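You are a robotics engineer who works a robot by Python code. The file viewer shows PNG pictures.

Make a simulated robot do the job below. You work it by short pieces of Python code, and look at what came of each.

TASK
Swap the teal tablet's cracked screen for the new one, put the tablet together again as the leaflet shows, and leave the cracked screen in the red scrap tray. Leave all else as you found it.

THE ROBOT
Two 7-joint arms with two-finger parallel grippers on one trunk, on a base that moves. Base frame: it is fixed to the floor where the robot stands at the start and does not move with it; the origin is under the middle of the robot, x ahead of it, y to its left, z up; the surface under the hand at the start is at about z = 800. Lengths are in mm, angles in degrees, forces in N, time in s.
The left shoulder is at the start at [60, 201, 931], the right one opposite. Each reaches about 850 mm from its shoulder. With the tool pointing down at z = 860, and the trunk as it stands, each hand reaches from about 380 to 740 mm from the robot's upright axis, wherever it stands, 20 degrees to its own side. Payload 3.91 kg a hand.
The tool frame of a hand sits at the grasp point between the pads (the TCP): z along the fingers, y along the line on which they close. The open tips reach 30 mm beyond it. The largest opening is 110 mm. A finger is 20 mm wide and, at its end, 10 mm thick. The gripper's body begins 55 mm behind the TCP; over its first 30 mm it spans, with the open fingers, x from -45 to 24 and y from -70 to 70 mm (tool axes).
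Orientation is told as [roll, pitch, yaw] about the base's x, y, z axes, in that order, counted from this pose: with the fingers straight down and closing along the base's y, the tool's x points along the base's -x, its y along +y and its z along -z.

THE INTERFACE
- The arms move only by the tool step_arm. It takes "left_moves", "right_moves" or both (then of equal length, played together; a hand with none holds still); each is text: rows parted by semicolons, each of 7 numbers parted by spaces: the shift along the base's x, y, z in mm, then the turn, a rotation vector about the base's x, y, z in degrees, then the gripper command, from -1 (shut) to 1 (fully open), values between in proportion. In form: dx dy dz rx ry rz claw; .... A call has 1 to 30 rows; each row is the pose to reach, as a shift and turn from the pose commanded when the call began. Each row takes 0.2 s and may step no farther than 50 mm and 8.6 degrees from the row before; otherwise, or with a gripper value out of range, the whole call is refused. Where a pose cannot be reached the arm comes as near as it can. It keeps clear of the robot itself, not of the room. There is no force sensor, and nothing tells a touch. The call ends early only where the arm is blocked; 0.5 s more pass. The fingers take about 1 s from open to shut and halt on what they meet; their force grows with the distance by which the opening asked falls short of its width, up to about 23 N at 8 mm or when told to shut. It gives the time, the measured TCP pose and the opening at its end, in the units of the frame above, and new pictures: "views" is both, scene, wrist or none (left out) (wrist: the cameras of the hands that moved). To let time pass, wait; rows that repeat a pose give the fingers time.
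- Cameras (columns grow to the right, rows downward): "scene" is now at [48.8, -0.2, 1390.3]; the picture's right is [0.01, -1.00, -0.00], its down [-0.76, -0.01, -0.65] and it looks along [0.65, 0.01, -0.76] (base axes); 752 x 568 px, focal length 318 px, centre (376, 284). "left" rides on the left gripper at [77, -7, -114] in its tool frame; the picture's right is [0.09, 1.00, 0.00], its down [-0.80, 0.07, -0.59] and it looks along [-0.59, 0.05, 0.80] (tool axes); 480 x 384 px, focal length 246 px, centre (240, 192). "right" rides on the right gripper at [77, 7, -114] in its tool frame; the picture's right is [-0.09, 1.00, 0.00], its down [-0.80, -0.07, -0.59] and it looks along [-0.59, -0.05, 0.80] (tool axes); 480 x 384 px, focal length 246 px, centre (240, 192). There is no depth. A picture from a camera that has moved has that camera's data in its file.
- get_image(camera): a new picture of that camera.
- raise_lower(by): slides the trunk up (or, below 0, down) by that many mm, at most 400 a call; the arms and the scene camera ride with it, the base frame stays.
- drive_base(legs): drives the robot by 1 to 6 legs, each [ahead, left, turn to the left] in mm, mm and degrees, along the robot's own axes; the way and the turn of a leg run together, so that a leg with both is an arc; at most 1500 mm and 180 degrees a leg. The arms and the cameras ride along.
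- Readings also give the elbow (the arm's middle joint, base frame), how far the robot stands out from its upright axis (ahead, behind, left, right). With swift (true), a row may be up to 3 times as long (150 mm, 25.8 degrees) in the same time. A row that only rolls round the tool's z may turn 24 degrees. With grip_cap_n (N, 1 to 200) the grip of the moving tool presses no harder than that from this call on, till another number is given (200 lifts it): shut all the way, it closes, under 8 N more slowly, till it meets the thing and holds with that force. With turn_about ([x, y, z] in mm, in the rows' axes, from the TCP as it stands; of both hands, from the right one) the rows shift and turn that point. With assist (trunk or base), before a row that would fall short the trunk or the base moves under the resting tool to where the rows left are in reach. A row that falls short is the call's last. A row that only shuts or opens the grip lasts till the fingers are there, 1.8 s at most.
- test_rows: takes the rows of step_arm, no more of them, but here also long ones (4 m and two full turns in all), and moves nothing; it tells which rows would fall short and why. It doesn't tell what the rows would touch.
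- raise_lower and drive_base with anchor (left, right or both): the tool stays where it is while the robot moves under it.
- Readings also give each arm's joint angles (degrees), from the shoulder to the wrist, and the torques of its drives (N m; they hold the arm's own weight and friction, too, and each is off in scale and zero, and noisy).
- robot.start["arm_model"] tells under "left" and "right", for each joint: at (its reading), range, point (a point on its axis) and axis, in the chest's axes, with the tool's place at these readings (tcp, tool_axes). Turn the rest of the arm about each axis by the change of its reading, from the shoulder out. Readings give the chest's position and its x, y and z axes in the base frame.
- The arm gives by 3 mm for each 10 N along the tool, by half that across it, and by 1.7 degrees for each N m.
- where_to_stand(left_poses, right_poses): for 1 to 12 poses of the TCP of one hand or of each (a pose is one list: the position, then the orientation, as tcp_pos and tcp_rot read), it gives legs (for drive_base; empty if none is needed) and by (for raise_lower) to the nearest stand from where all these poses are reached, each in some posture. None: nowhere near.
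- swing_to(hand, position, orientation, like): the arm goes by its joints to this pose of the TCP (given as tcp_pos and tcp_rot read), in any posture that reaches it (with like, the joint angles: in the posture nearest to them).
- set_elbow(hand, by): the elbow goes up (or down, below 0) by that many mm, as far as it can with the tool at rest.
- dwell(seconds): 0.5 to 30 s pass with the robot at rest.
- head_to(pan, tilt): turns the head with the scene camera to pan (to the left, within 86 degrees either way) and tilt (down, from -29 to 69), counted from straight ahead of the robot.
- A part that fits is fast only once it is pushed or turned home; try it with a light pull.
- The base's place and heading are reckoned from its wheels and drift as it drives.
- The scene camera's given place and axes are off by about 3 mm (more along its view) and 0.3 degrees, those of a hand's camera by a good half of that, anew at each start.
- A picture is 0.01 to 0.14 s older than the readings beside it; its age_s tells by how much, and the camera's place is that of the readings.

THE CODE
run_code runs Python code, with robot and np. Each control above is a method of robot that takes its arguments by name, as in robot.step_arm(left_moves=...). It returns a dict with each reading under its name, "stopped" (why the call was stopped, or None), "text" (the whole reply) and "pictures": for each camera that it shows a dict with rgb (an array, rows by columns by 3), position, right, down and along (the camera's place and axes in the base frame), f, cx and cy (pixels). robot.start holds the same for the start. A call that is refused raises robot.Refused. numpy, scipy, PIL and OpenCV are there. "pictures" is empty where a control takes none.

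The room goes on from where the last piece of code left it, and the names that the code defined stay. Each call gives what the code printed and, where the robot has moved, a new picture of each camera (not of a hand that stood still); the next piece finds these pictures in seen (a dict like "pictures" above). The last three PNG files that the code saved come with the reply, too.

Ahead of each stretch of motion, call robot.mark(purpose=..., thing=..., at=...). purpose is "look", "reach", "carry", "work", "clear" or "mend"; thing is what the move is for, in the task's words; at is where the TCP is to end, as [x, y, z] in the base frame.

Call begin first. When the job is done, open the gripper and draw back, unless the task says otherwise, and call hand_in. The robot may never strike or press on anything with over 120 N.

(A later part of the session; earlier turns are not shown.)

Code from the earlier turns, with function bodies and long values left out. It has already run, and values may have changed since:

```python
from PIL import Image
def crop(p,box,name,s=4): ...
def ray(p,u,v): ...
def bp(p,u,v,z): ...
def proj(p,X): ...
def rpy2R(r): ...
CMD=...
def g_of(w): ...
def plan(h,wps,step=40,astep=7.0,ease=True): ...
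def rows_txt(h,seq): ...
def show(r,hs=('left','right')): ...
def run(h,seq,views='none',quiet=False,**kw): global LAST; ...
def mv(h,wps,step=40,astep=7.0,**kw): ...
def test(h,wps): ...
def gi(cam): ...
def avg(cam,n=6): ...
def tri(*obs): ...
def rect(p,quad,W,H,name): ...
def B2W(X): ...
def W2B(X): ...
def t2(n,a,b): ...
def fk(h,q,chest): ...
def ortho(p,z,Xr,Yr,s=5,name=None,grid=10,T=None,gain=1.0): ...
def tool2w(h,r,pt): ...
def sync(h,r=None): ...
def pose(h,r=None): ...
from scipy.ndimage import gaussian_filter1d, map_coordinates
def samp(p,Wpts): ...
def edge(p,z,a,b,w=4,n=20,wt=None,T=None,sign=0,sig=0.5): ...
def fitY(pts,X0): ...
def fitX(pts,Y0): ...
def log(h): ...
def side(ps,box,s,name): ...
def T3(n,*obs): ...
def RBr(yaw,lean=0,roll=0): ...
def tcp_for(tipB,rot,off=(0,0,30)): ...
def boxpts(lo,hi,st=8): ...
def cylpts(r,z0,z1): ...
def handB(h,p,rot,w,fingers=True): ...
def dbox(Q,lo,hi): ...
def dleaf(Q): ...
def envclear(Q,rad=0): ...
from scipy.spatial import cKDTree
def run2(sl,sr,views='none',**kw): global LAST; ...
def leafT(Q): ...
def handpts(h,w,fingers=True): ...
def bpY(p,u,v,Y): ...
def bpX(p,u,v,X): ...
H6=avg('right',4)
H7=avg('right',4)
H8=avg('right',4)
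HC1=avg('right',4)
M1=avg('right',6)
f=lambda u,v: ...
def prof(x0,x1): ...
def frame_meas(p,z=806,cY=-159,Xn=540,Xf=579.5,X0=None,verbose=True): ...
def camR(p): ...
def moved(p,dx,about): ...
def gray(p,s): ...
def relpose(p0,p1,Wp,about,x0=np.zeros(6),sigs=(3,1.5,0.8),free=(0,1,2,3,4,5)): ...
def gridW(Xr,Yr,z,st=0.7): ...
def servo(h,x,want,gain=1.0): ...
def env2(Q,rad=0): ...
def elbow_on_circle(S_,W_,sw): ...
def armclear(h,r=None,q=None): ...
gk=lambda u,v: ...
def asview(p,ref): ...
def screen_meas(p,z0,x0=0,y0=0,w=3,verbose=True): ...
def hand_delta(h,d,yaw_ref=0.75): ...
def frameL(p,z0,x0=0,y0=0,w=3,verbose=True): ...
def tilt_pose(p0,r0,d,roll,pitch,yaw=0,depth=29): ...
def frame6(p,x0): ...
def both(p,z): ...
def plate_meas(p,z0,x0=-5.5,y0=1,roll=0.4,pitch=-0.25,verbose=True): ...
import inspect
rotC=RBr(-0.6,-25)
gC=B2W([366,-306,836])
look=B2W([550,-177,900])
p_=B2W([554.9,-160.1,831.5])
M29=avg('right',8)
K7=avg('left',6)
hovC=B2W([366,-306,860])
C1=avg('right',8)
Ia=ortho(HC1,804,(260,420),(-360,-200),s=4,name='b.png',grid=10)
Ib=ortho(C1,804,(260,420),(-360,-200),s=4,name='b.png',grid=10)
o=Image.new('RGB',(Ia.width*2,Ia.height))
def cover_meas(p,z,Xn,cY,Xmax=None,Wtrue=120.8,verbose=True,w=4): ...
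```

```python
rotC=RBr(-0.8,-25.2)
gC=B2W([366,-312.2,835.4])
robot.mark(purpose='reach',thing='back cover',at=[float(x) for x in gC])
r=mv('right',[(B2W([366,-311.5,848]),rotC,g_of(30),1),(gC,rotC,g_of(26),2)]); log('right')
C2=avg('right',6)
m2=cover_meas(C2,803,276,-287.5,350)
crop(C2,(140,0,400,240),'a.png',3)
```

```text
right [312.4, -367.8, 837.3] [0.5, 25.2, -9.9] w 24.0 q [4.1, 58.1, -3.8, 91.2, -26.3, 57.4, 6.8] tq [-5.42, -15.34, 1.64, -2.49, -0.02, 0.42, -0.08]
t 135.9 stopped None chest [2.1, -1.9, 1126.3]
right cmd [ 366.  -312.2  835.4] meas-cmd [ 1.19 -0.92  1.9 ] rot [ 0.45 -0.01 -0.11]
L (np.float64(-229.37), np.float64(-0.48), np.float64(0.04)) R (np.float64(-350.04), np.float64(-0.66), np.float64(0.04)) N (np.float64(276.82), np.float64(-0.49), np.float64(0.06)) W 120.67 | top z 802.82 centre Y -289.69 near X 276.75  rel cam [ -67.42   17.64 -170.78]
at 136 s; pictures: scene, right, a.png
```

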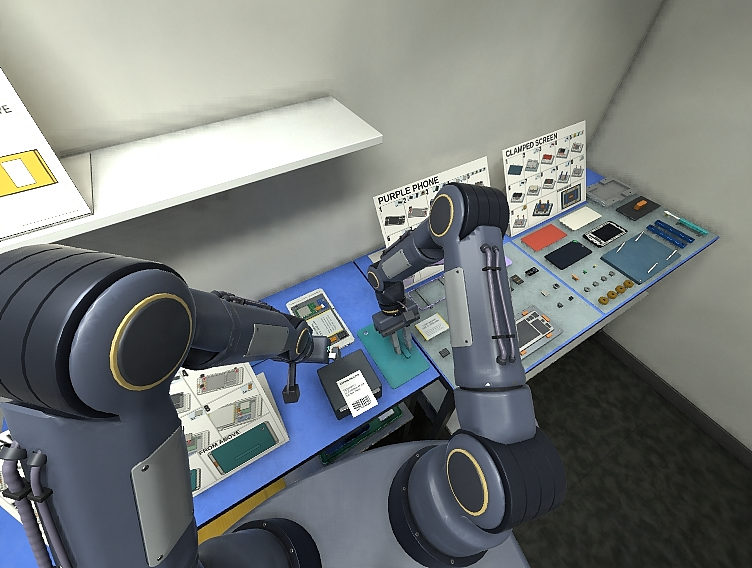

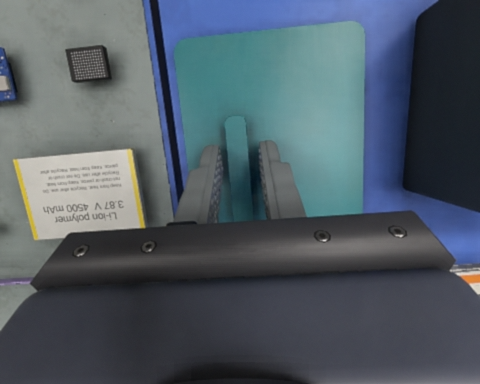

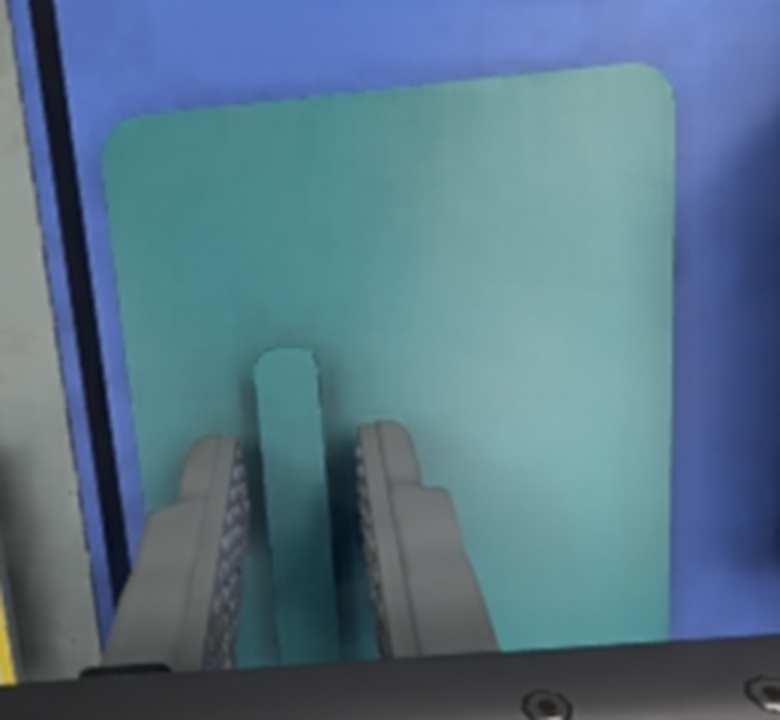

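```python
gC=B2W([365.8,-312.6,833.4])
robot.mark(purpose='reach',thing='back cover',at=[float(x) for x in gC])
r=mv('right',[(gC,rotC,g_of(20),1),(None,None,-1.0,1)]); log('right')
C3=avg('right',8)
m3=cover_meas(C3,803,276.5,-289.5,350)
crop(C3,(140,0,400,240),'a.png',3)
```

```text
right [311.8, -367.7, 836.5] [-0.1, 25.4, -10.2] w 13.1 q [3.9, 58.5, -4.1, 90.8, -26.4, 57.6, 7.1] tq [-5.02, -13.91, 1.4, -2.34, -0.04, 0.34, -0.03]
t 136.6 stopped None chest [2.0, -1.7, 1126.4]
right cmd [ 365.8 -312.6  833.4] meas-cmd [ 0.78 -0.52  3.1 ] rot [-0.09  0.2  -0.16]
L (np.float64(-226.6), np.float64(-0.77), np.float64(0.05)) R (np.float64(-348.35), np.float64(-0.81), np.float64(0.04)) N (np.float64(276.24), np.float64(-0.67), np.float64(0.07)) W 121.75 | top z 804.32 centre Y -287.62 near X 276.78  rel cam [ -68.43   18.02 -167.88]
at 137 s; pictures: scene, right, a.png
```

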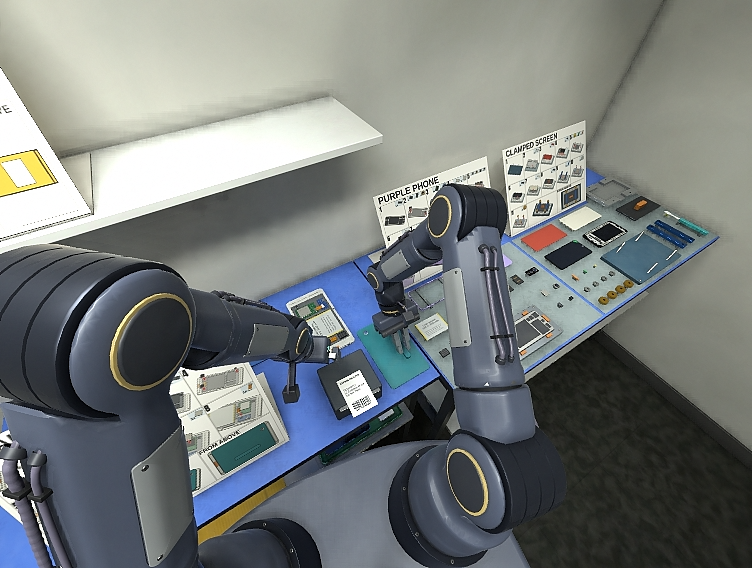

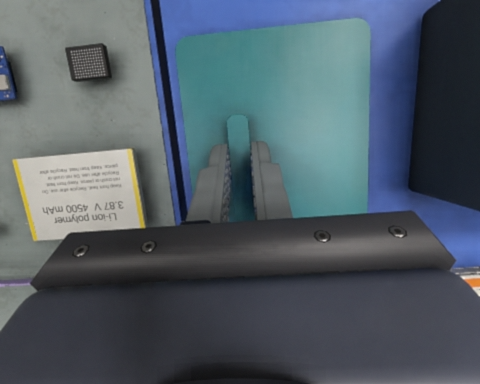

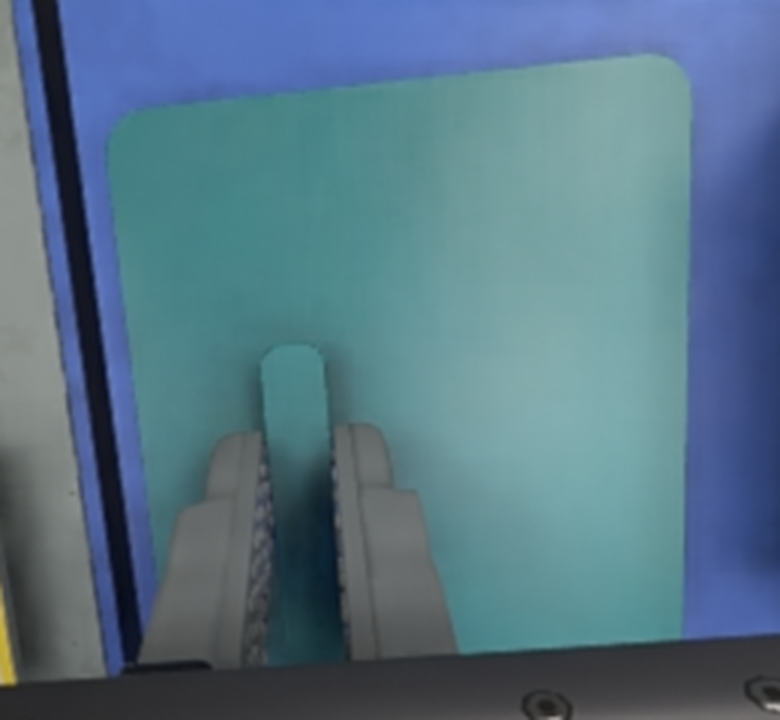

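```python
fm=frame_meas(M29,z=806,cY=-158,X0=490)
rotT=RBr(fm[2]+0.8-0.8,-25.2)
hovT=B2W([549.8,-182.5,853])
WT_=[(B2W([368,-312.4,852]),rotC,None,1),(B2W([400,-311,862]),rotC,None,1),(B2W([495,-303,864]),RBr(-0.3,-25.2),None),(B2W([535,-255,864]),RBr(0.2,-25.2),None),(B2W([548,-195,860]),rotT,None),(hovT,rotT,None,1)]
print(test('right',WT_))
LH=cKDTree(handB('left',CMD['left']['p'],CMD['left']['r'],110))
cov=np.array([[x,y,z] for x in np.linspace(-90,112,21) for y in (-36,25,86) for z in (-38,-32)])
for p_,r_,g_ in plan('right',WT_,step=25):
    Q=handB('right',p_,r_,13); print(W2B(p_).round(),env2(Q),'left',LH.query(Q)[0].min().round(),'cover',env2(cov+W2B(p_)))
```

```text
L (np.float64(-97.46), np.float64(-0.96), np.float64(0.3)) R (np.float64(-218.45), np.float64(0.06), np.float64(0.07)) W 120.99 top z 805.46 centre Y -157.92 yaw -0.45
every row is in reach
[ 368. -312.  852.] {'leaf': 276, 'printer': 46, 'shelf': 212, 'wall': 214, 'purple': 129} left 99.0 cover {'leaf': 260, 'printer': 24, 'shelf': 473, 'wall': 256, 'purple': 65}
[ 384. -312.  857.] {'leaf': 276, 'printer': 51, 'shelf': 201, 'wall': 198, 'purple': 118} left 99.0 cover {'leaf': 260, 'printer': 24, 'shelf': 467, 'wall': 240, 'purple': 55}
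[ 400. -311.  862.] {'leaf': 275, 'printer': 58, 'shelf': 190, 'wall': 182, 'purple': 107} left 102.0 cover {'leaf': 259, 'printer': 23, 'shelf': 461, 'wall': 224, 'purple': 48}
[ 424. -309.  862.] {'leaf': 275, 'printer': 66, 'shelf': 182, 'wall': 158, 'purple': 87} left 110.0 cover {'leaf': 257, 'printer': 21, 'shelf': 460, 'wall': 200, 'purple': 41}
[ 447. -307.  863.] {'leaf': 275, 'printer': 80, 'shelf': 177, 'wall': 135, 'purple': 67} left 123.0 cover {'leaf': 256, 'printer': 19, 'shelf': 459, 'wall': 176, 'purple': 42}
[ 471. -305.  863.] {'leaf': 277, 'printer': 98, 'shelf': 174, 'wall': 111, 'purple': 48} left 138.0 cover {'leaf': 256, 'printer': 17, 'shelf': 459, 'wall': 153, 'purple': 44}
[ 495. -303.  864.] {'leaf': 281, 'printer': 116, 'shelf': 174, 'wall': 87, 'purple': 29} left 152.0 cover {'leaf': 258, 'printer': 19, 'shelf': 458, 'wall': 129, 'purple': 46}
[ 508. -287.  864.] {'leaf': 270, 'printer': 116, 'shelf': 174, 'wall': 74, 'purple': 32} left 147.0 cover {'leaf': 246, 'printer': 25, 'shelf': 458, 'wall': 116, 'purple': 62}
[ 522. -271.  864.] {'leaf': 259, 'printer': 119, 'shelf': 174, 'wall': 61, 'purple': 44} left 144.0 cover {'leaf': 234, 'printer': 39, 'shelf': 458, 'wall': 102, 'purple': 78}
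[ 535. -255.  864.] {'leaf': 250, 'printer': 126, 'shelf': 174, 'wall': 47, 'purple': 60} left 144.0 cover {'leaf': 224, 'printer': 52, 'shelf': 458, 'wall': 89, 'purple': 94}
[ 539. -235.  863.] {'leaf': 234, 'printer': 126, 'shelf': 175, 'wall': 43, 'purple': 80} left 136.0 cover {'leaf': 208, 'printer': 56, 'shelf': 459, 'wall': 85, 'purple': 114}
[ 544. -215.  861.] {'leaf': 220, 'printer': 129, 'shelf': 177, 'wall': 39, 'purple': 100} left 129.0 cover {'leaf': 193, 'printer': 61, 'shelf': 461, 'wall': 80, 'purple': 134}
[ 548. -195.  860.] {'leaf': 206, 'printer': 133, 'shelf': 178, 'wall': 34, 'purple': 119} left 121.0 cover {'leaf': 179, 'printer': 65, 'shelf': 462, 'wall': 76, 'purple': 154}
[ 550. -182.  853.] {'leaf': 199, 'printer': 135, 'shelf': 185, 'wall': 32, 'purple': 132} left 117.0 cover {'leaf': 173, 'printer': 67, 'shelf': 469, 'wall': 74, 'purple': 166}
at 137 s; pictures: scene
```

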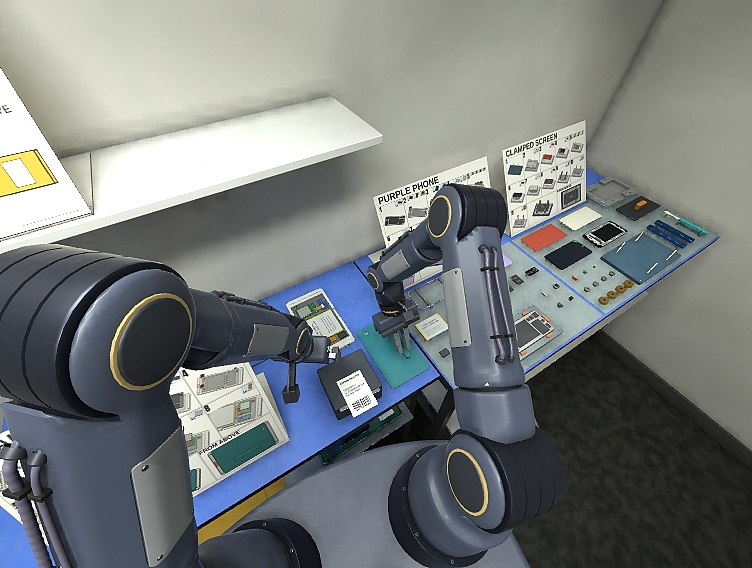

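```python
ortho(M29,799,(640,800),(-420,40),s=2.5,name='a.png',grid=20)
ortho(K7,799,(600,820),(-420,100),s=2.3,name='b.png',grid=20)
Sx=avg('scene',4); ortho(Sx,799,(500,820),(-460,100),s=2,name='c.png',grid=20)
```

```text
at 137 s; pictures: a.png, b.png, c.png
```

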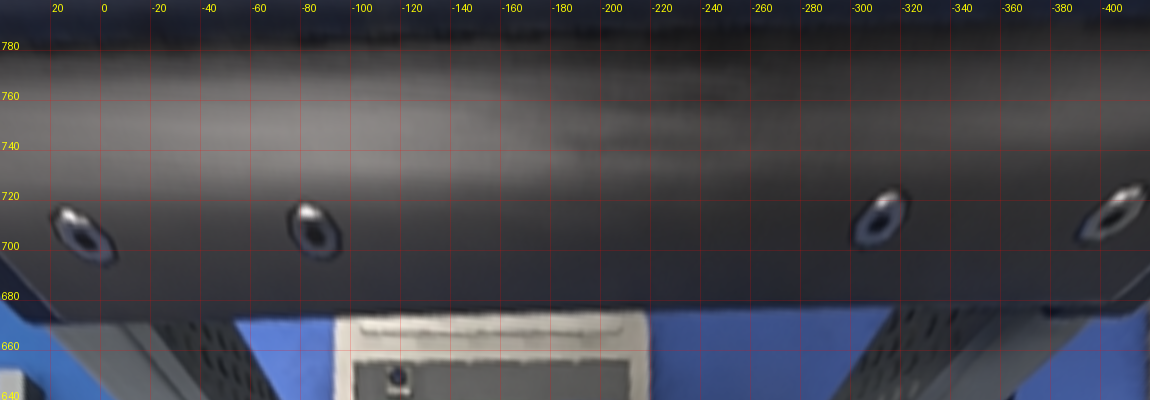

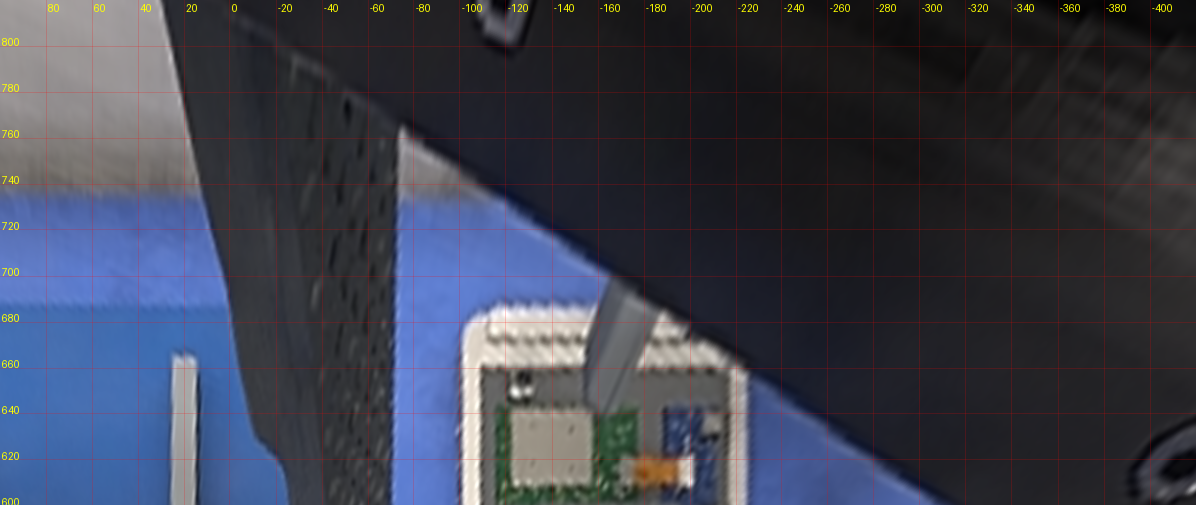

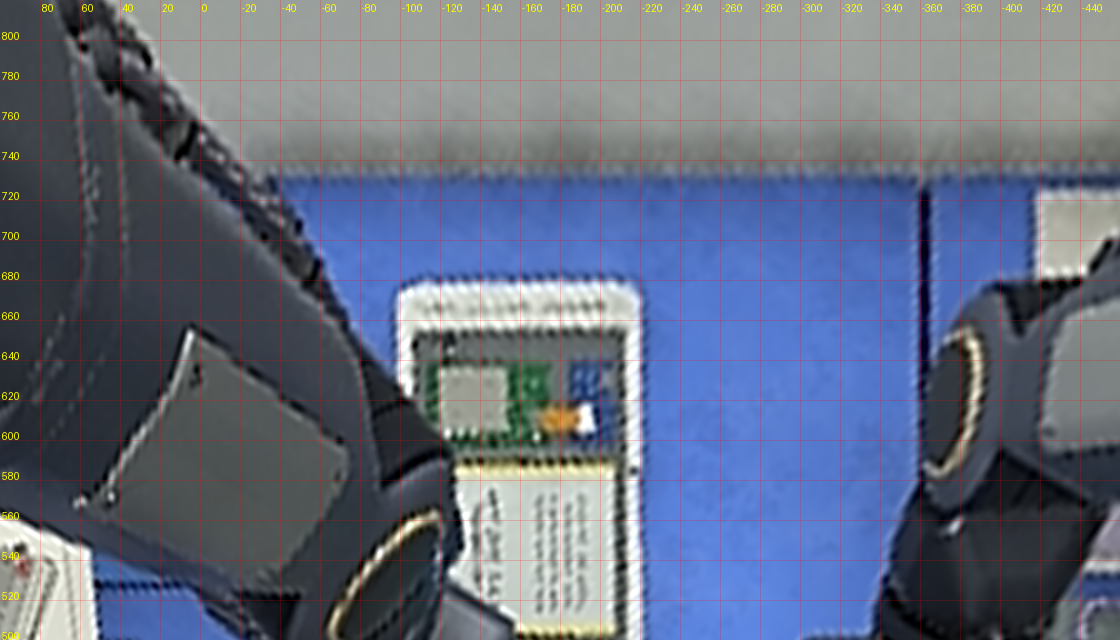

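```python
rotT=RBr(0.0,-25.2)
hovT=B2W([549.5,-182.5,853])
robot.mark(purpose='carry',thing='back cover',at=[float(x) for x in B2W([549.5,-182.5,843])])
WT_=[(B2W([368,-312.4,850]),rotC,None,1),(B2W([400,-311,862]),rotC,None,1),(B2W([492,-303,864]),RBr(-0.5,-25.2),None),(B2W([525,-275,864]),RBr(-0.3,-25.2),None,1),(B2W([546,-205,862]),rotT,None),(B2W([549,-185,858]),rotT,None,1),(hovT,rotT,None,1)]
r=mv('right',WT_,step=45); log('right')
C4=avg('right',8); K8=avg('left',6)
print(armclear('right'))
m4=cover_meas(C4,821,460,-158,535)
crop(C4,(140,0,400,240),'a.png',4); crop(K8,(150,90,330,240),'b.png',5)
```

```text
right [512.2, -265.7, 855.4] [0.3, 25.1, -9.1] w 13.0 q [-10.1, 85.0, 1.0, 35.3, -18.6, 89.8, 8.7] tq [-6.73, -19.74, 1.33, -4.54, 0.06, 0.45, -0.06]
t 139.1 stopped None chest [2.8, -0.9, 1126.1]
right cmd [ 549.5 -182.5  853. ] meas-cmd [-1.41  2.11  2.4 ] rot [ 0.27 -0.1  -0.03]
('elbow', array([ 356., -229., 1174.]), 'wrist', array([ 635., -181., 1043.]), {'leaf': 191, 'printer': 199, 'shelf': 129, 'wall': 49})
L (np.float64(-94.14), np.float64(0.09), np.float64(0.03)) R (np.float64(-216.6), np.float64(0.04), np.float64(0.02)) N (np.float64(459.19), np.float64(0.35), np.float64(0.05)) W 122.46 | top z 823.32 centre Y -155.62 near X 460.12  rel cam [ -67.88   18.3  -168.48]
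at 139 s; pictures: scene, right, a.png, b.png
```

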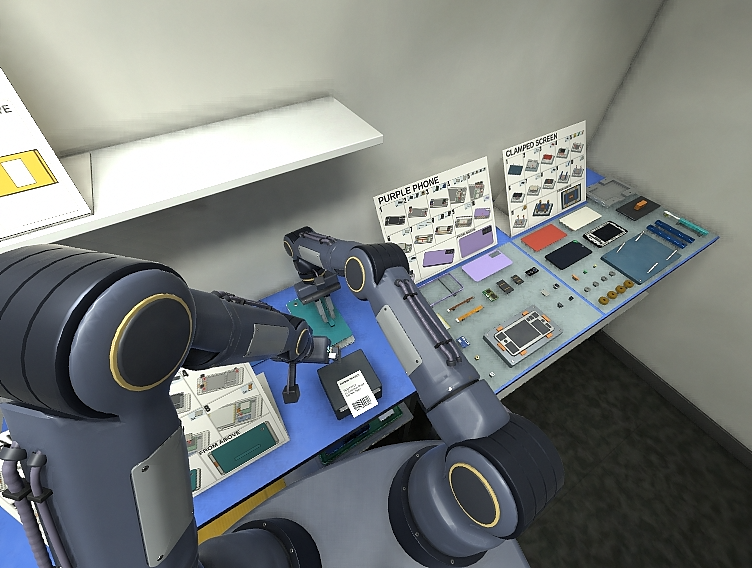

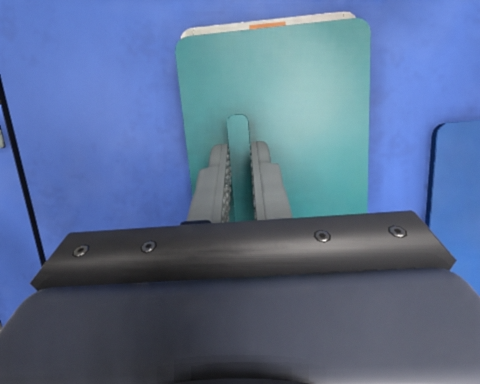

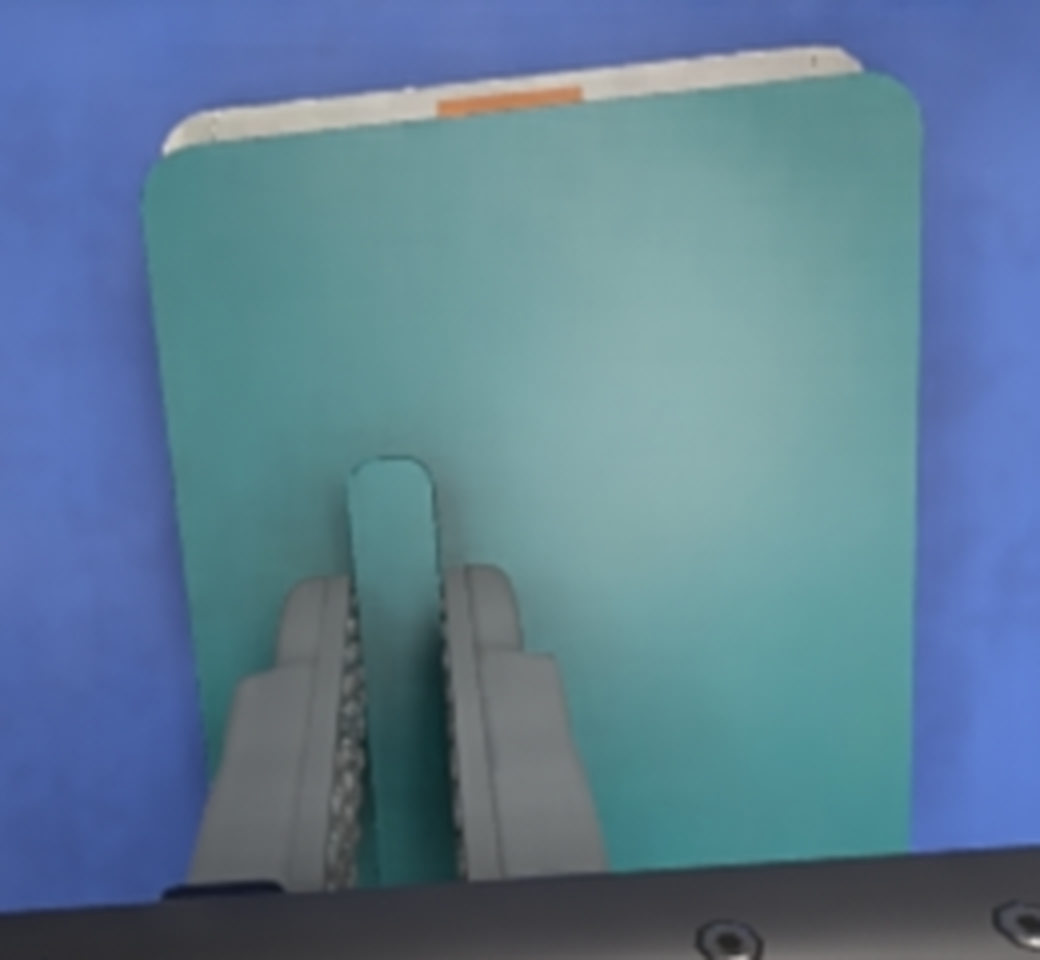

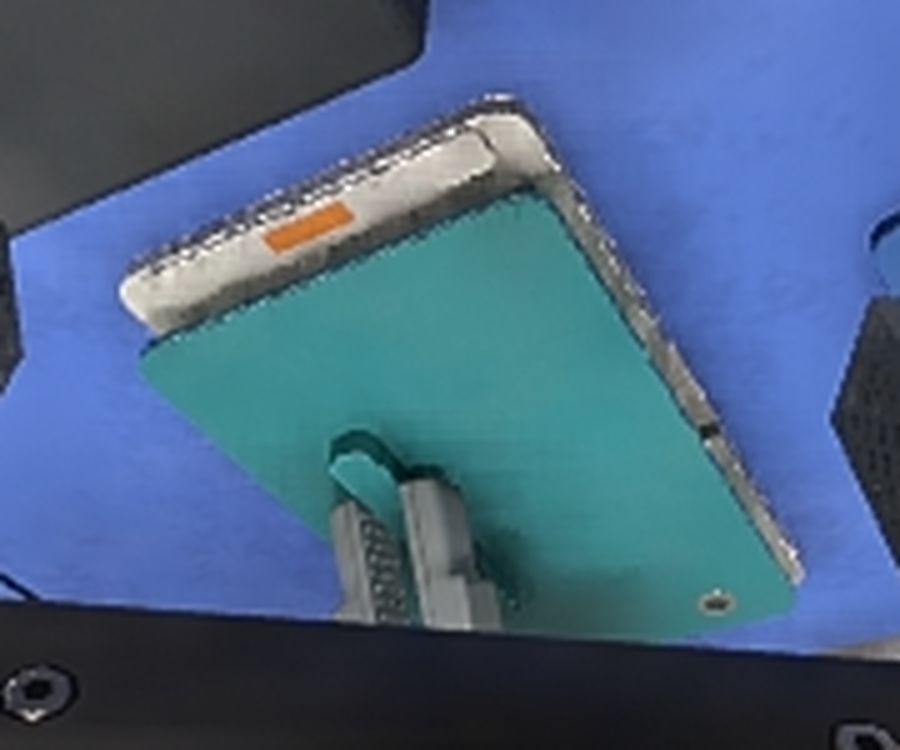

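```python
def bar_meas(p,z,Xo,cY,Yr=(-45,10),xo=(2.8,5.5),verbose=True):
    N=fitX(edge(p,z,(Xo,cY+Yr[0]),(Xo,cY+Yr[1]),w=3,wt=(1,0.5,-1),sign=-1,n=30),cY)
    im=np.asarray(p['rgb'],float); o=im[...,0]-im[...,2]; q=dict(p); q['rgb']=np.dstack([o,o,o])
    X=N[0]
    a=np.median(edge(q,z,(X+xo[0],cY+12),(X+xo[1],cY+12),w=4,n=4)[:,1]); b=np.median(edge(q,z,(X+xo[0],cY-12),(X+xo[1],cY-12),w=4,n=4)[:,1])
    c=fitX(edge(q,z,(X+2.2,cY-9),(X+2.2,cY+9),w=1.2,n=8,wt=(1,0,0),sign=-1),cY)
    if verbose: print('outer edge',N,'mark',round(a,2),round(b,2),'centre %.2f'%((a+b)/2),'w %.2f'%(a-b),'mark near edge',c)
    return np.array([N[0],(a+b)/2,N[1]])
for n_ in ['H6','H7']:
    p=globals()[n_]; m=cover_meas(p,811,460.5,-157.5,530); b=bar_meas(p,m[2]-2,448,-157); print(n_,'cover-bar',m[0]-b[0],m[1]-b[1],m[3]-b[2],m[4]-b[2])
m=cover_meas(H8,816,461,-159,530); b=bar_meas(H8,809.4,448,-157); print('H8',m[0]-b[0],m[1]-b[1],m[3]-b[2],m[4]-b[2])
for zb in (808.5,809.5,810.5):
    b=bar_meas(C4,zb,447,-158,Yr=(-45,45),xo=(2.8,4.5)); print(zb,'C4',m4[0]-b[0],m4[1]-b[1],m4[3]-b[2],m4[4]-b[2])
Ia=ortho(H7,809.4,(440,475),(-230,-90),s=8,name='a.png',grid=0); Ib=ortho(C4,809.5,(440,475),(-230,-90),s=8,name='a.png',grid=0); Ic=ortho(K8,808.5,(440,475),(-230,-90),s=8,name='a.png',grid=0)
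o=Image.new('RGB',(Ia.width,Ia.height*3)); o.paste(Ia,(0,0)); o.paste(Ib,(0,Ia.height)); o.paste(Ic,(0,2*Ia.height)); o.save('a.png')
```

```text
L (np.float64(-97.5), np.float64(-0.51), np.float64(0.05)) R (np.float64(-219.22), np.float64(-0.32), np.float64(0.03)) N (np.float64(461.03), np.float64(-0.34), np.float64(0.08)) W 121.72 | top z 812.27 centre Y -158.48 near X 461.39  rel cam [ -47.83   15.85 -167.23]
outer edge (np.float64(449.18), np.float64(-0.53), np.float64(0.07)) mark -146.3 -170.2 centre -158.25 w 23.90 mark near edge (np.float64(451.44), np.float64(-0.24), np.float64(0.04))
H6 cover-bar 12.214252426533108 -0.23068730576346752 0.11499999999999999 0.19
L (np.float64(-96.95), np.float64(-0.4), np.float64(0.05)) R (np.float64(-217.99), np.float64(-0.44), np.float64(0.04)) N (np.float64(460.25), np.float64(-0.5), np.float64(0.11)) W 121.04 | top z 811.33 centre Y -157.51 near X 460.34  rel cam [ -46.8    17.77 -167.77]
outer edge (np.float64(448.18), np.float64(-0.64), np.float64(0.05)) mark -145.3 -169.1 centre -157.20 w 23.80 mark near edge (np.float64(450.41), np.float64(-0.27), np.float64(0.03))
H7 cover-bar 12.162986930600084 -0.3052970435926454 0.21999999999999997 0.14
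L (np.float64(-98.3), np.float64(-0.2), np.float64(0.05)) R (np.float64(-219.58), np.float64(-0.67), np.float64(0.05)) N (np.float64(461.61), np.float64(-0.52), np.float64(0.1)) W 121.28 | top z 816.67 centre Y -159.01 near X 461.79  rel cam [ -46.25   18.65 -167.93]
outer edge (np.float64(449.02), np.float64(-0.5), np.float64(0.07)) mark -147.8 -171.6 centre -159.70 w 23.80 mark near edge (np.float64(451.18), np.float64(0.13), np.float64(0.05))
H8 12.773758627049233 0.6859127609997699 0.06499999999999995 -0.020000000000000018
outer edge (np.float64(449.22), np.float64(0.19), np.float64(0.04)) mark -143.75 -167.7 centre -155.72 w 23.95 mark near edge (np.float64(451.46), np.float64(0.34), np.float64(0.03))
808.5 C4 10.902731380770206 0.10354348902868082 -0.125 0.15999999999999998
outer edge (np.float64(449.48), np.float64(0.08), np.float64(0.03)) mark -143.9 -167.7 centre -155.80 w 23.80 mark near edge (np.float64(451.84), np.float64(0.34), np.float64(0.03))
809.5 C4 10.642731380770215 0.17854348902869788 -0.015 0.26999999999999996
outer edge (np.float64(449.6), np.float64(0.01), np.float64(0.02)) mark -144.1 -167.8 centre -155.95 w 23.70 mark near edge (np.float64(452.15), np.float64(0.16), np.float64(0.05))
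810.5 C4 10.52273138077021 0.32854348902867514 0.055 0.33999999999999997
at 139 s; pictures: a.png
```

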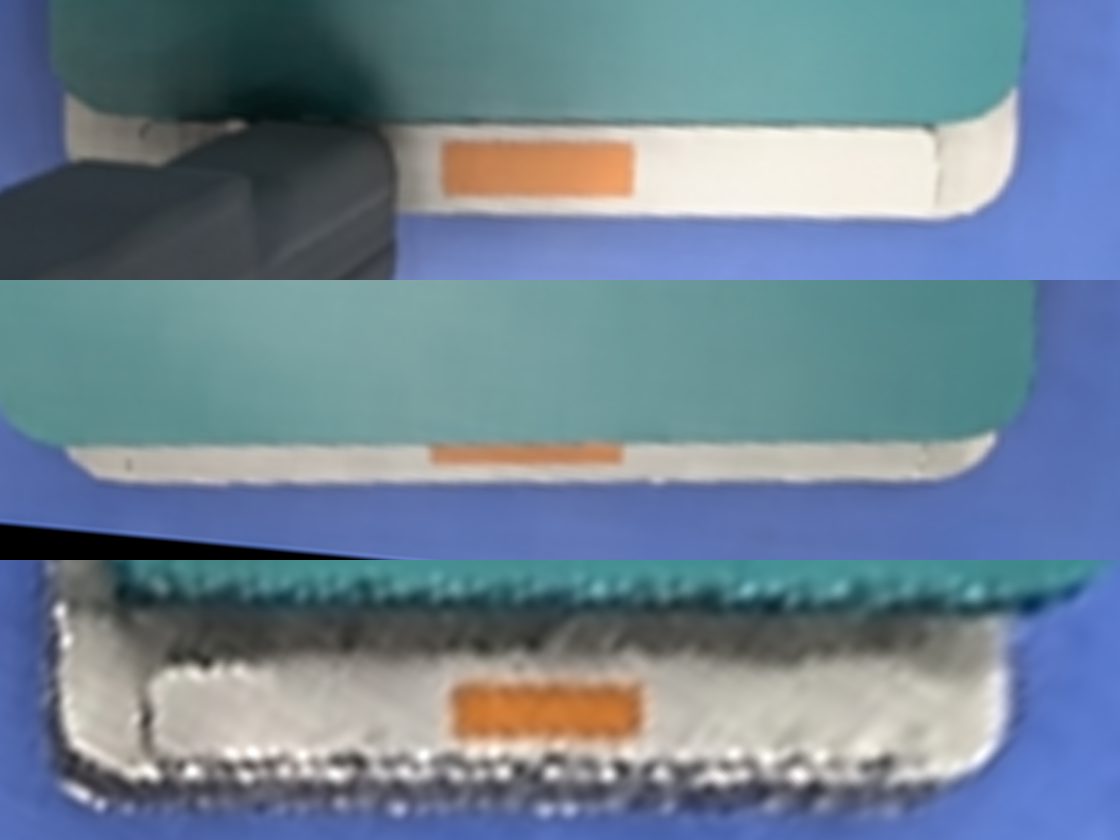

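```python
tgt=CMD['right']['p']+B2W([1.3,-0.6,-7.2])
r=mv('right',[(tgt,None,None,2)]); log('right')
C5=avg('right',8); K9=avg('left',6)
def cov_rel(p,zc,zb=809.5,v=True):
    m=cover_meas(p,zc,461,-156.5,535,verbose=v); b=bar_meas(p,zb,449,-156.5,Yr=(-45,45),xo=(2.8,5),verbose=v)
    o=np.array([m[0]-b[0]-12.2,m[1]-b[1]+0.27,m[2]-zb-2,(m[3]+m[4])/2-b[2]-0.17]); print('cover off its seat',o); return o
o5=cov_rel(C5,816)
crop(C5,(160,0,390,90),'a.png',5); crop(K9,(150,90,330,240),'b.png',5)
```

```text
right [514.7, -269.4, 848.6] [0.3, 25.1, -9.1] w 13.0 q [-9.8, 86.4, 0.8, 33.6, -18.7, 90.0, 8.3] tq [-6.71, -19.82, 1.02, -4.55, 0.05, 0.46, -0.01]
t 139.8 stopped None chest [2.9, -0.9, 1126.1]
right cmd [ 550.8 -183.1  845.8] meas-cmd [ 0.35 -0.54  2.8 ] rot [ 0.27 -0.1  -0.03]
L (np.float64(-97.64), np.float64(0.25), np.float64(0.04)) R (np.float64(-218.12), np.float64(0.04), np.float64(0.04)) N (np.float64(461.09), np.float64(0.3), np.float64(0.05)) W 120.48 | top z 815.56 centre Y -157.83 near X 460.91  rel cam [ -67.6    18.64 -167.74]
outer edge (np.float64(449.56), np.float64(0.14), np.float64(0.06)) mark -145.55 -169.1 centre -157.32 w 23.55 mark near edge (np.float64(451.8), np.float64(0.08), np.float64(0.05))
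cover off its seat [-0.85 -0.24  4.06 -0.09]
at 140 s; pictures: scene, right, a.png, b.png
```

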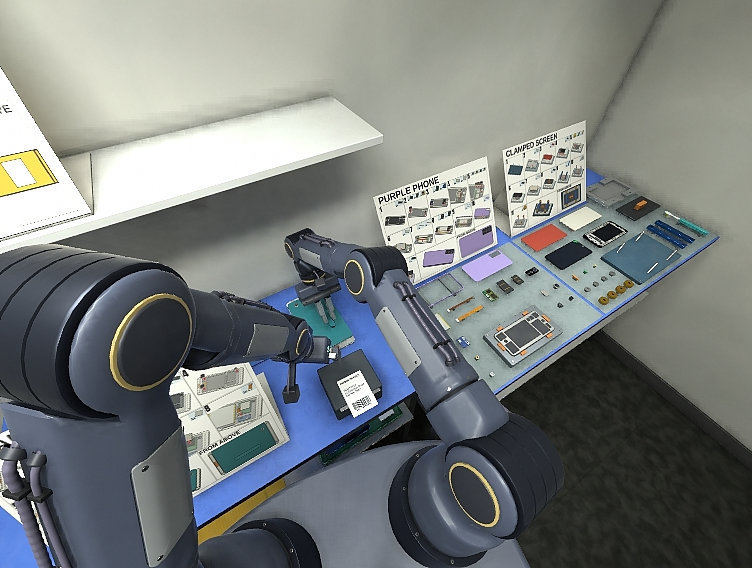

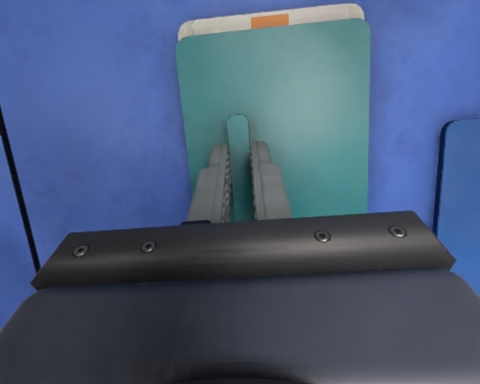

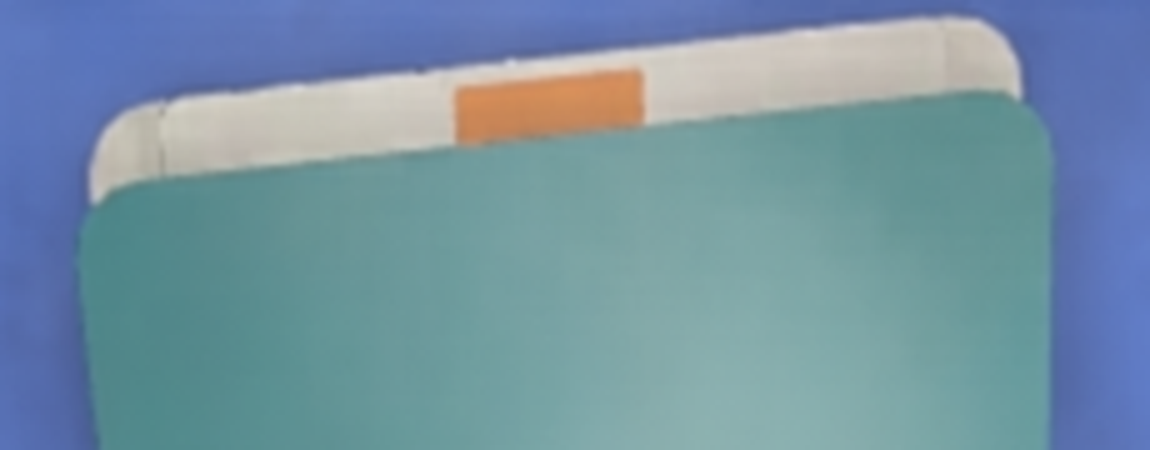

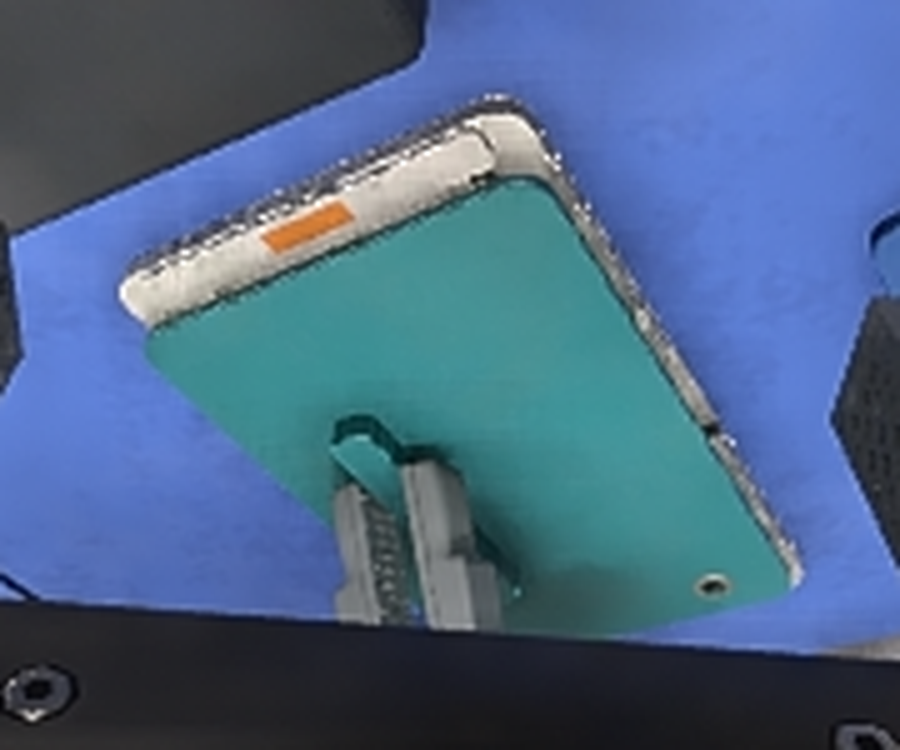

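```python
WN=np.vstack([gridW((447,452.5),(-215,-100),809,0.4)])
for ref,name in ((H7,'H7'),(H6,'H6')):
    zb=cover_meas(ref,811,460.5,-157.5,530,verbose=False)[2]-2
    b=bar_meas(ref,zb,448.5,-157.5,verbose=False)
    # right part of the bar, the mark and the corner
    Wq=np.vstack([gridW((b[0]-2.5,b[0]+7),(b[1]-63,b[1]+15),zb,0.35)])
    print(name,b,zb)
def prof(p,z,X0,X1,Y0,Y1):
    Ys=np.arange(Y0,Y1,0.1); v=0
    for X in np.linspace(X0,X1,12): v=v+samp(p,B2W(np.c_[np.full(len(Ys),X),Ys,np.full(len(Ys),z)])).mean(1)/12
    v=gaussian_filter1d(v,3); v=v-gaussian_filter1d(v,25,mode='nearest'); return Ys[np.argmin(v)]
print('H7',prof(H7,809.3,451,457,-210,-203),'mark centre -157.2')
print('M29',)
for p,n_,xs in ((C4,'C4',(451,453)),(C5,'C5',(451.5,457))):
    for zb in (807.5,808.5,809.5):
        a=prof(p,zb,*xs,-111,-103); c=prof(p,zb,*xs,-210,-203); print(n_,zb,a,c,a-c,(a+c)/2)
WBn=np.vstack([gridW((450,540),(-90,-20),800,1.0),gridW((455,540),(-300,-230),800,1.0)])
x,e=relpose(C4,C5,WBn,B2W([549,-182,855]),[0.5,-1,-7,0,0,0],sigs=(2,1.2),free=(0,1,2,5)); print('C4->C5',x,e)
x,e=relpose(C4,C5,np.vstack([WBn,gridW((446.5,452),(-212,-103),809,0.4)]),B2W([549,-182,855]),x,sigs=(2,1.2),free=(0,1,2,5)); print('C4->C5',x,e)
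ortho(C5,808.5,(440,475),(-230,-90),s=8,name='a.png',grid=0)
```

```text
H7 [ 448.16 -157.2    -0.61] 809.333311302049
H6 [ 449.16 -158.25   -0.48] 810.2735787052251
H7 -207.50000000000014 mark centre -157.2
M29
C4 807.5 -105.30000000000032 -206.6000000000002 101.29999999999987 -155.95000000000027
C4 808.5 -105.7000000000003 -206.4000000000002 100.6999999999999 -156.05000000000024
C4 809.5 -106.10000000000028 -206.10000000000022 99.99999999999994 -156.10000000000025
C5 807.5 -106.70000000000024 -207.50000000000014 100.7999999999999 -157.1000000000002
C5 808.5 -107.10000000000022 -207.30000000000015 100.19999999999993 -157.2000000000002
C5 809.5 -107.5000000000002 -207.20000000000016 99.69999999999996 -157.3500000000002
C4->C5 [ -2.46   6.34 -16.76   0.     0.    -1.27] 0.46579886580802704
C4->C5 [ 1.38 -0.73 -6.62  0.    0.    0.25] 0.3383616198471139
at 140 s; pictures: a.png
```

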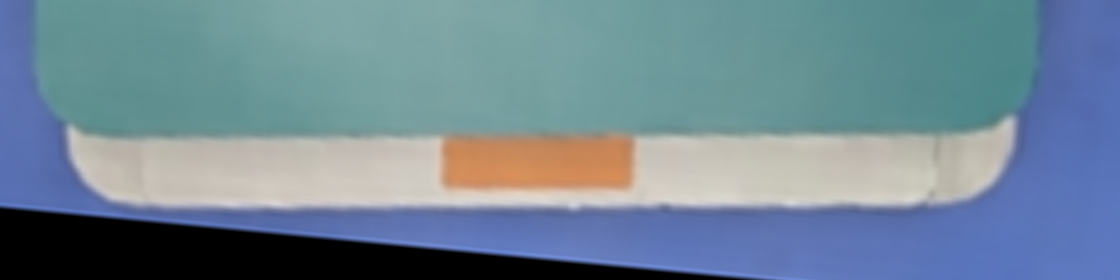

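```python
tgt=CMD['right']['p']+B2W([0.1,0.3,-7.0])
r=mv('right',[(tgt,None,None,3)]); log('right')
C6=avg('right',8); K10=avg('left',6)
def cov_rel(p,zc,v=True):
    m=cover_meas(p,zc,461,-157,535,verbose=v)
    zb=808.5
    for _ in range(2):
        b=bar_meas(p,zb,449,-157,Yr=(-45,45),xo=(2.8,5),verbose=False)
        a=prof(p,zb,b[0]+2.5,b[0]+7,b[1]+46.5,b[1]+54); c=prof(p,zb,b[0]+2.5,b[0]+7,b[1]-54,b[1]-46.5)
        cz=W2B(p['position'])[2]; zb=cz-(cz-zb)*100.6/(a-c)
    b=bar_meas(p,zb,449,-157,Yr=(-45,45),xo=(2.8,5),verbose=v)
    o=np.array([m[0]-b[0]-12.2,m[1]-b[1]+0.27,m[2]-zb-2,(m[3]+m[4])/2-b[2]-0.17]); print('zb %.2f'%zb,'cover off its seat',o); return o
o6=cov_rel(C6,811)
crop(C6,(160,0,390,90),'a.png',5); crop(K10,(150,90,330,240),'b.png',5)
```

```text
right [515.1, -267.8, 842.6] [0.2, 25.2, -9.2] w 13.0 q [-9.7, 87.6, 0.7, 32.1, -18.7, 90.4, 8.1] tq [-6.18, -16.15, 0.71, -4.57, -0.16, -0.82, -0.02]
t 140.7 stopped None chest [1.3, 0.3, 1126.3]
right cmd [ 550.9 -182.8  838.8] meas-cmd [0.39 0.8  3.8 ] rot [ 0.18 -0.   -0.09]
L (np.float64(-97.77), np.float64(0.05), np.float64(0.05)) R (np.float64(-219.23), np.float64(0.07), np.float64(0.03)) N (np.float64(461.6), np.float64(0.01), np.float64(0.03)) W 121.46 | top z 811.92 centre Y -158.60 near X 461.97  rel cam [ -68.36   17.88 -167.78]
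outer edge (np.float64(449.49), np.float64(-0.14), np.float64(0.12)) mark -146.25 -170.1 centre -158.18 w 23.85 mark near edge (np.float64(451.72), np.float64(-0.05), np.float64(0.04))
zb 809.52 cover off its seat [ 0.28 -0.15  0.4   0.01]
at 141 s; pictures: scene, right, a.png, b.png
```

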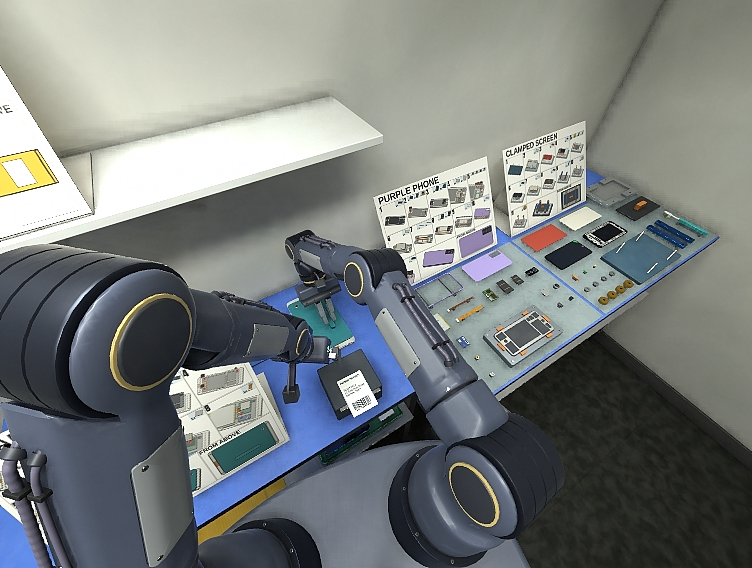

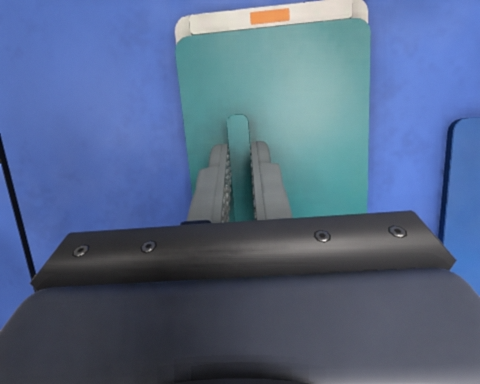

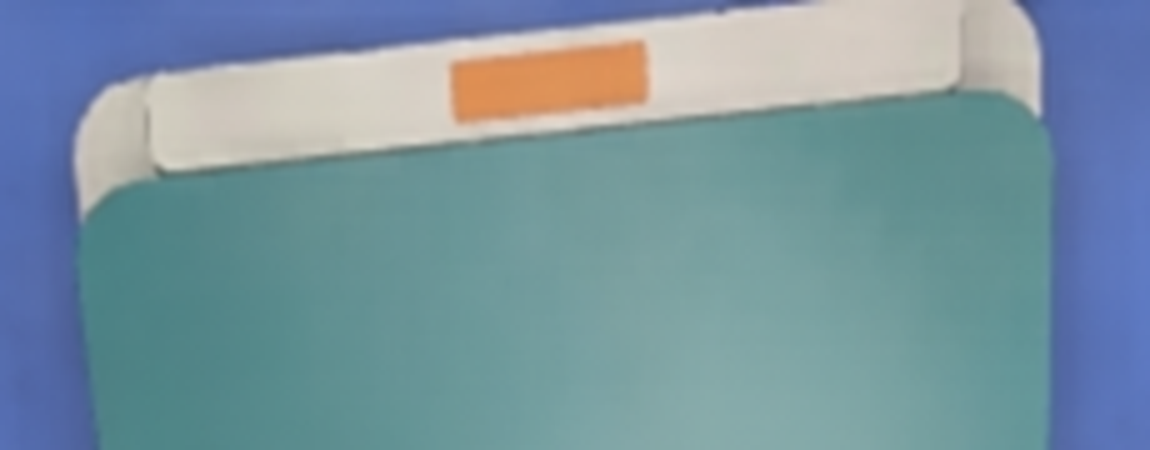

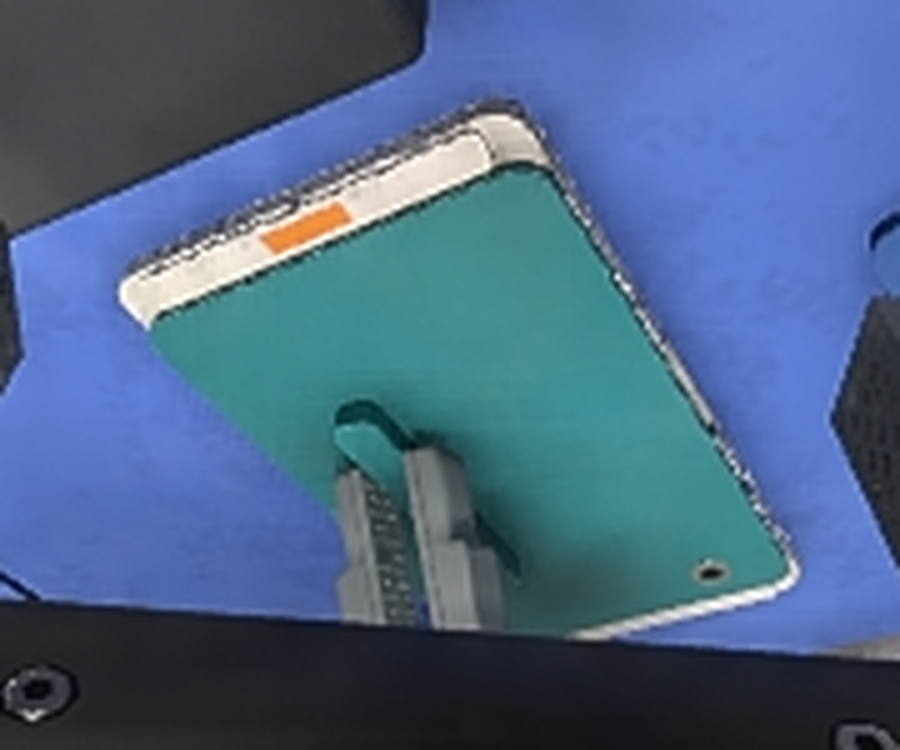

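```python
SEATC=CMD['right']['p'].copy()
tgt=SEATC+B2W([0,0,-8.0])
robot.mark(purpose='work',thing='back cover',at=[float(x) for x in tgt])
r=mv('right',[(tgt,None,None,4)]); log('right')
C7=avg('right',8); K11=avg('left',6)
o7=cov_rel(C7,811)
side([C6,C7],(160,0,390,230),3,'a.png'); side([K10,K11],(160,100,330,240),4,'b.png')
```

```text
right [515.2, -267.8, 842.4] [0.3, 25.3, -9.2] w 13.0 q [-9.6, 88.4, 0.7, 30.6, -18.7, 91.3, 7.8] tq [-3.21, -8.74, 0.15, -2.29, -0.19, -3.43, -0.08]
t 141.7 stopped None chest [-0.5, -0.4, 1126.3]
right cmd [ 550.9 -182.8  830.8] meas-cmd [ 0.49  0.82 11.6 ] rot [ 0.27  0.1  -0.13]
L (np.float64(-98.36), np.float64(0.01), np.float64(0.05)) R (np.float64(-219.37), np.float64(0.09), np.float64(0.05)) N (np.float64(461.28), np.float64(0.03), np.float64(0.04)) W 121.01 | top z 811.29 centre Y -158.90 near X 461.40  rel cam [ -68.79   17.91 -167.71]
outer edge (np.float64(449.22), np.float64(-0.23), np.float64(0.15)) mark -146.9 -170.8 centre -158.85 w 23.90 mark near edge (np.float64(451.42), np.float64(0.0), np.float64(0.0))
zb 809.51 cover off its seat [-0.02  0.22 -0.22  0.1 ]
at 142 s; pictures: scene, a.png, b.png
```

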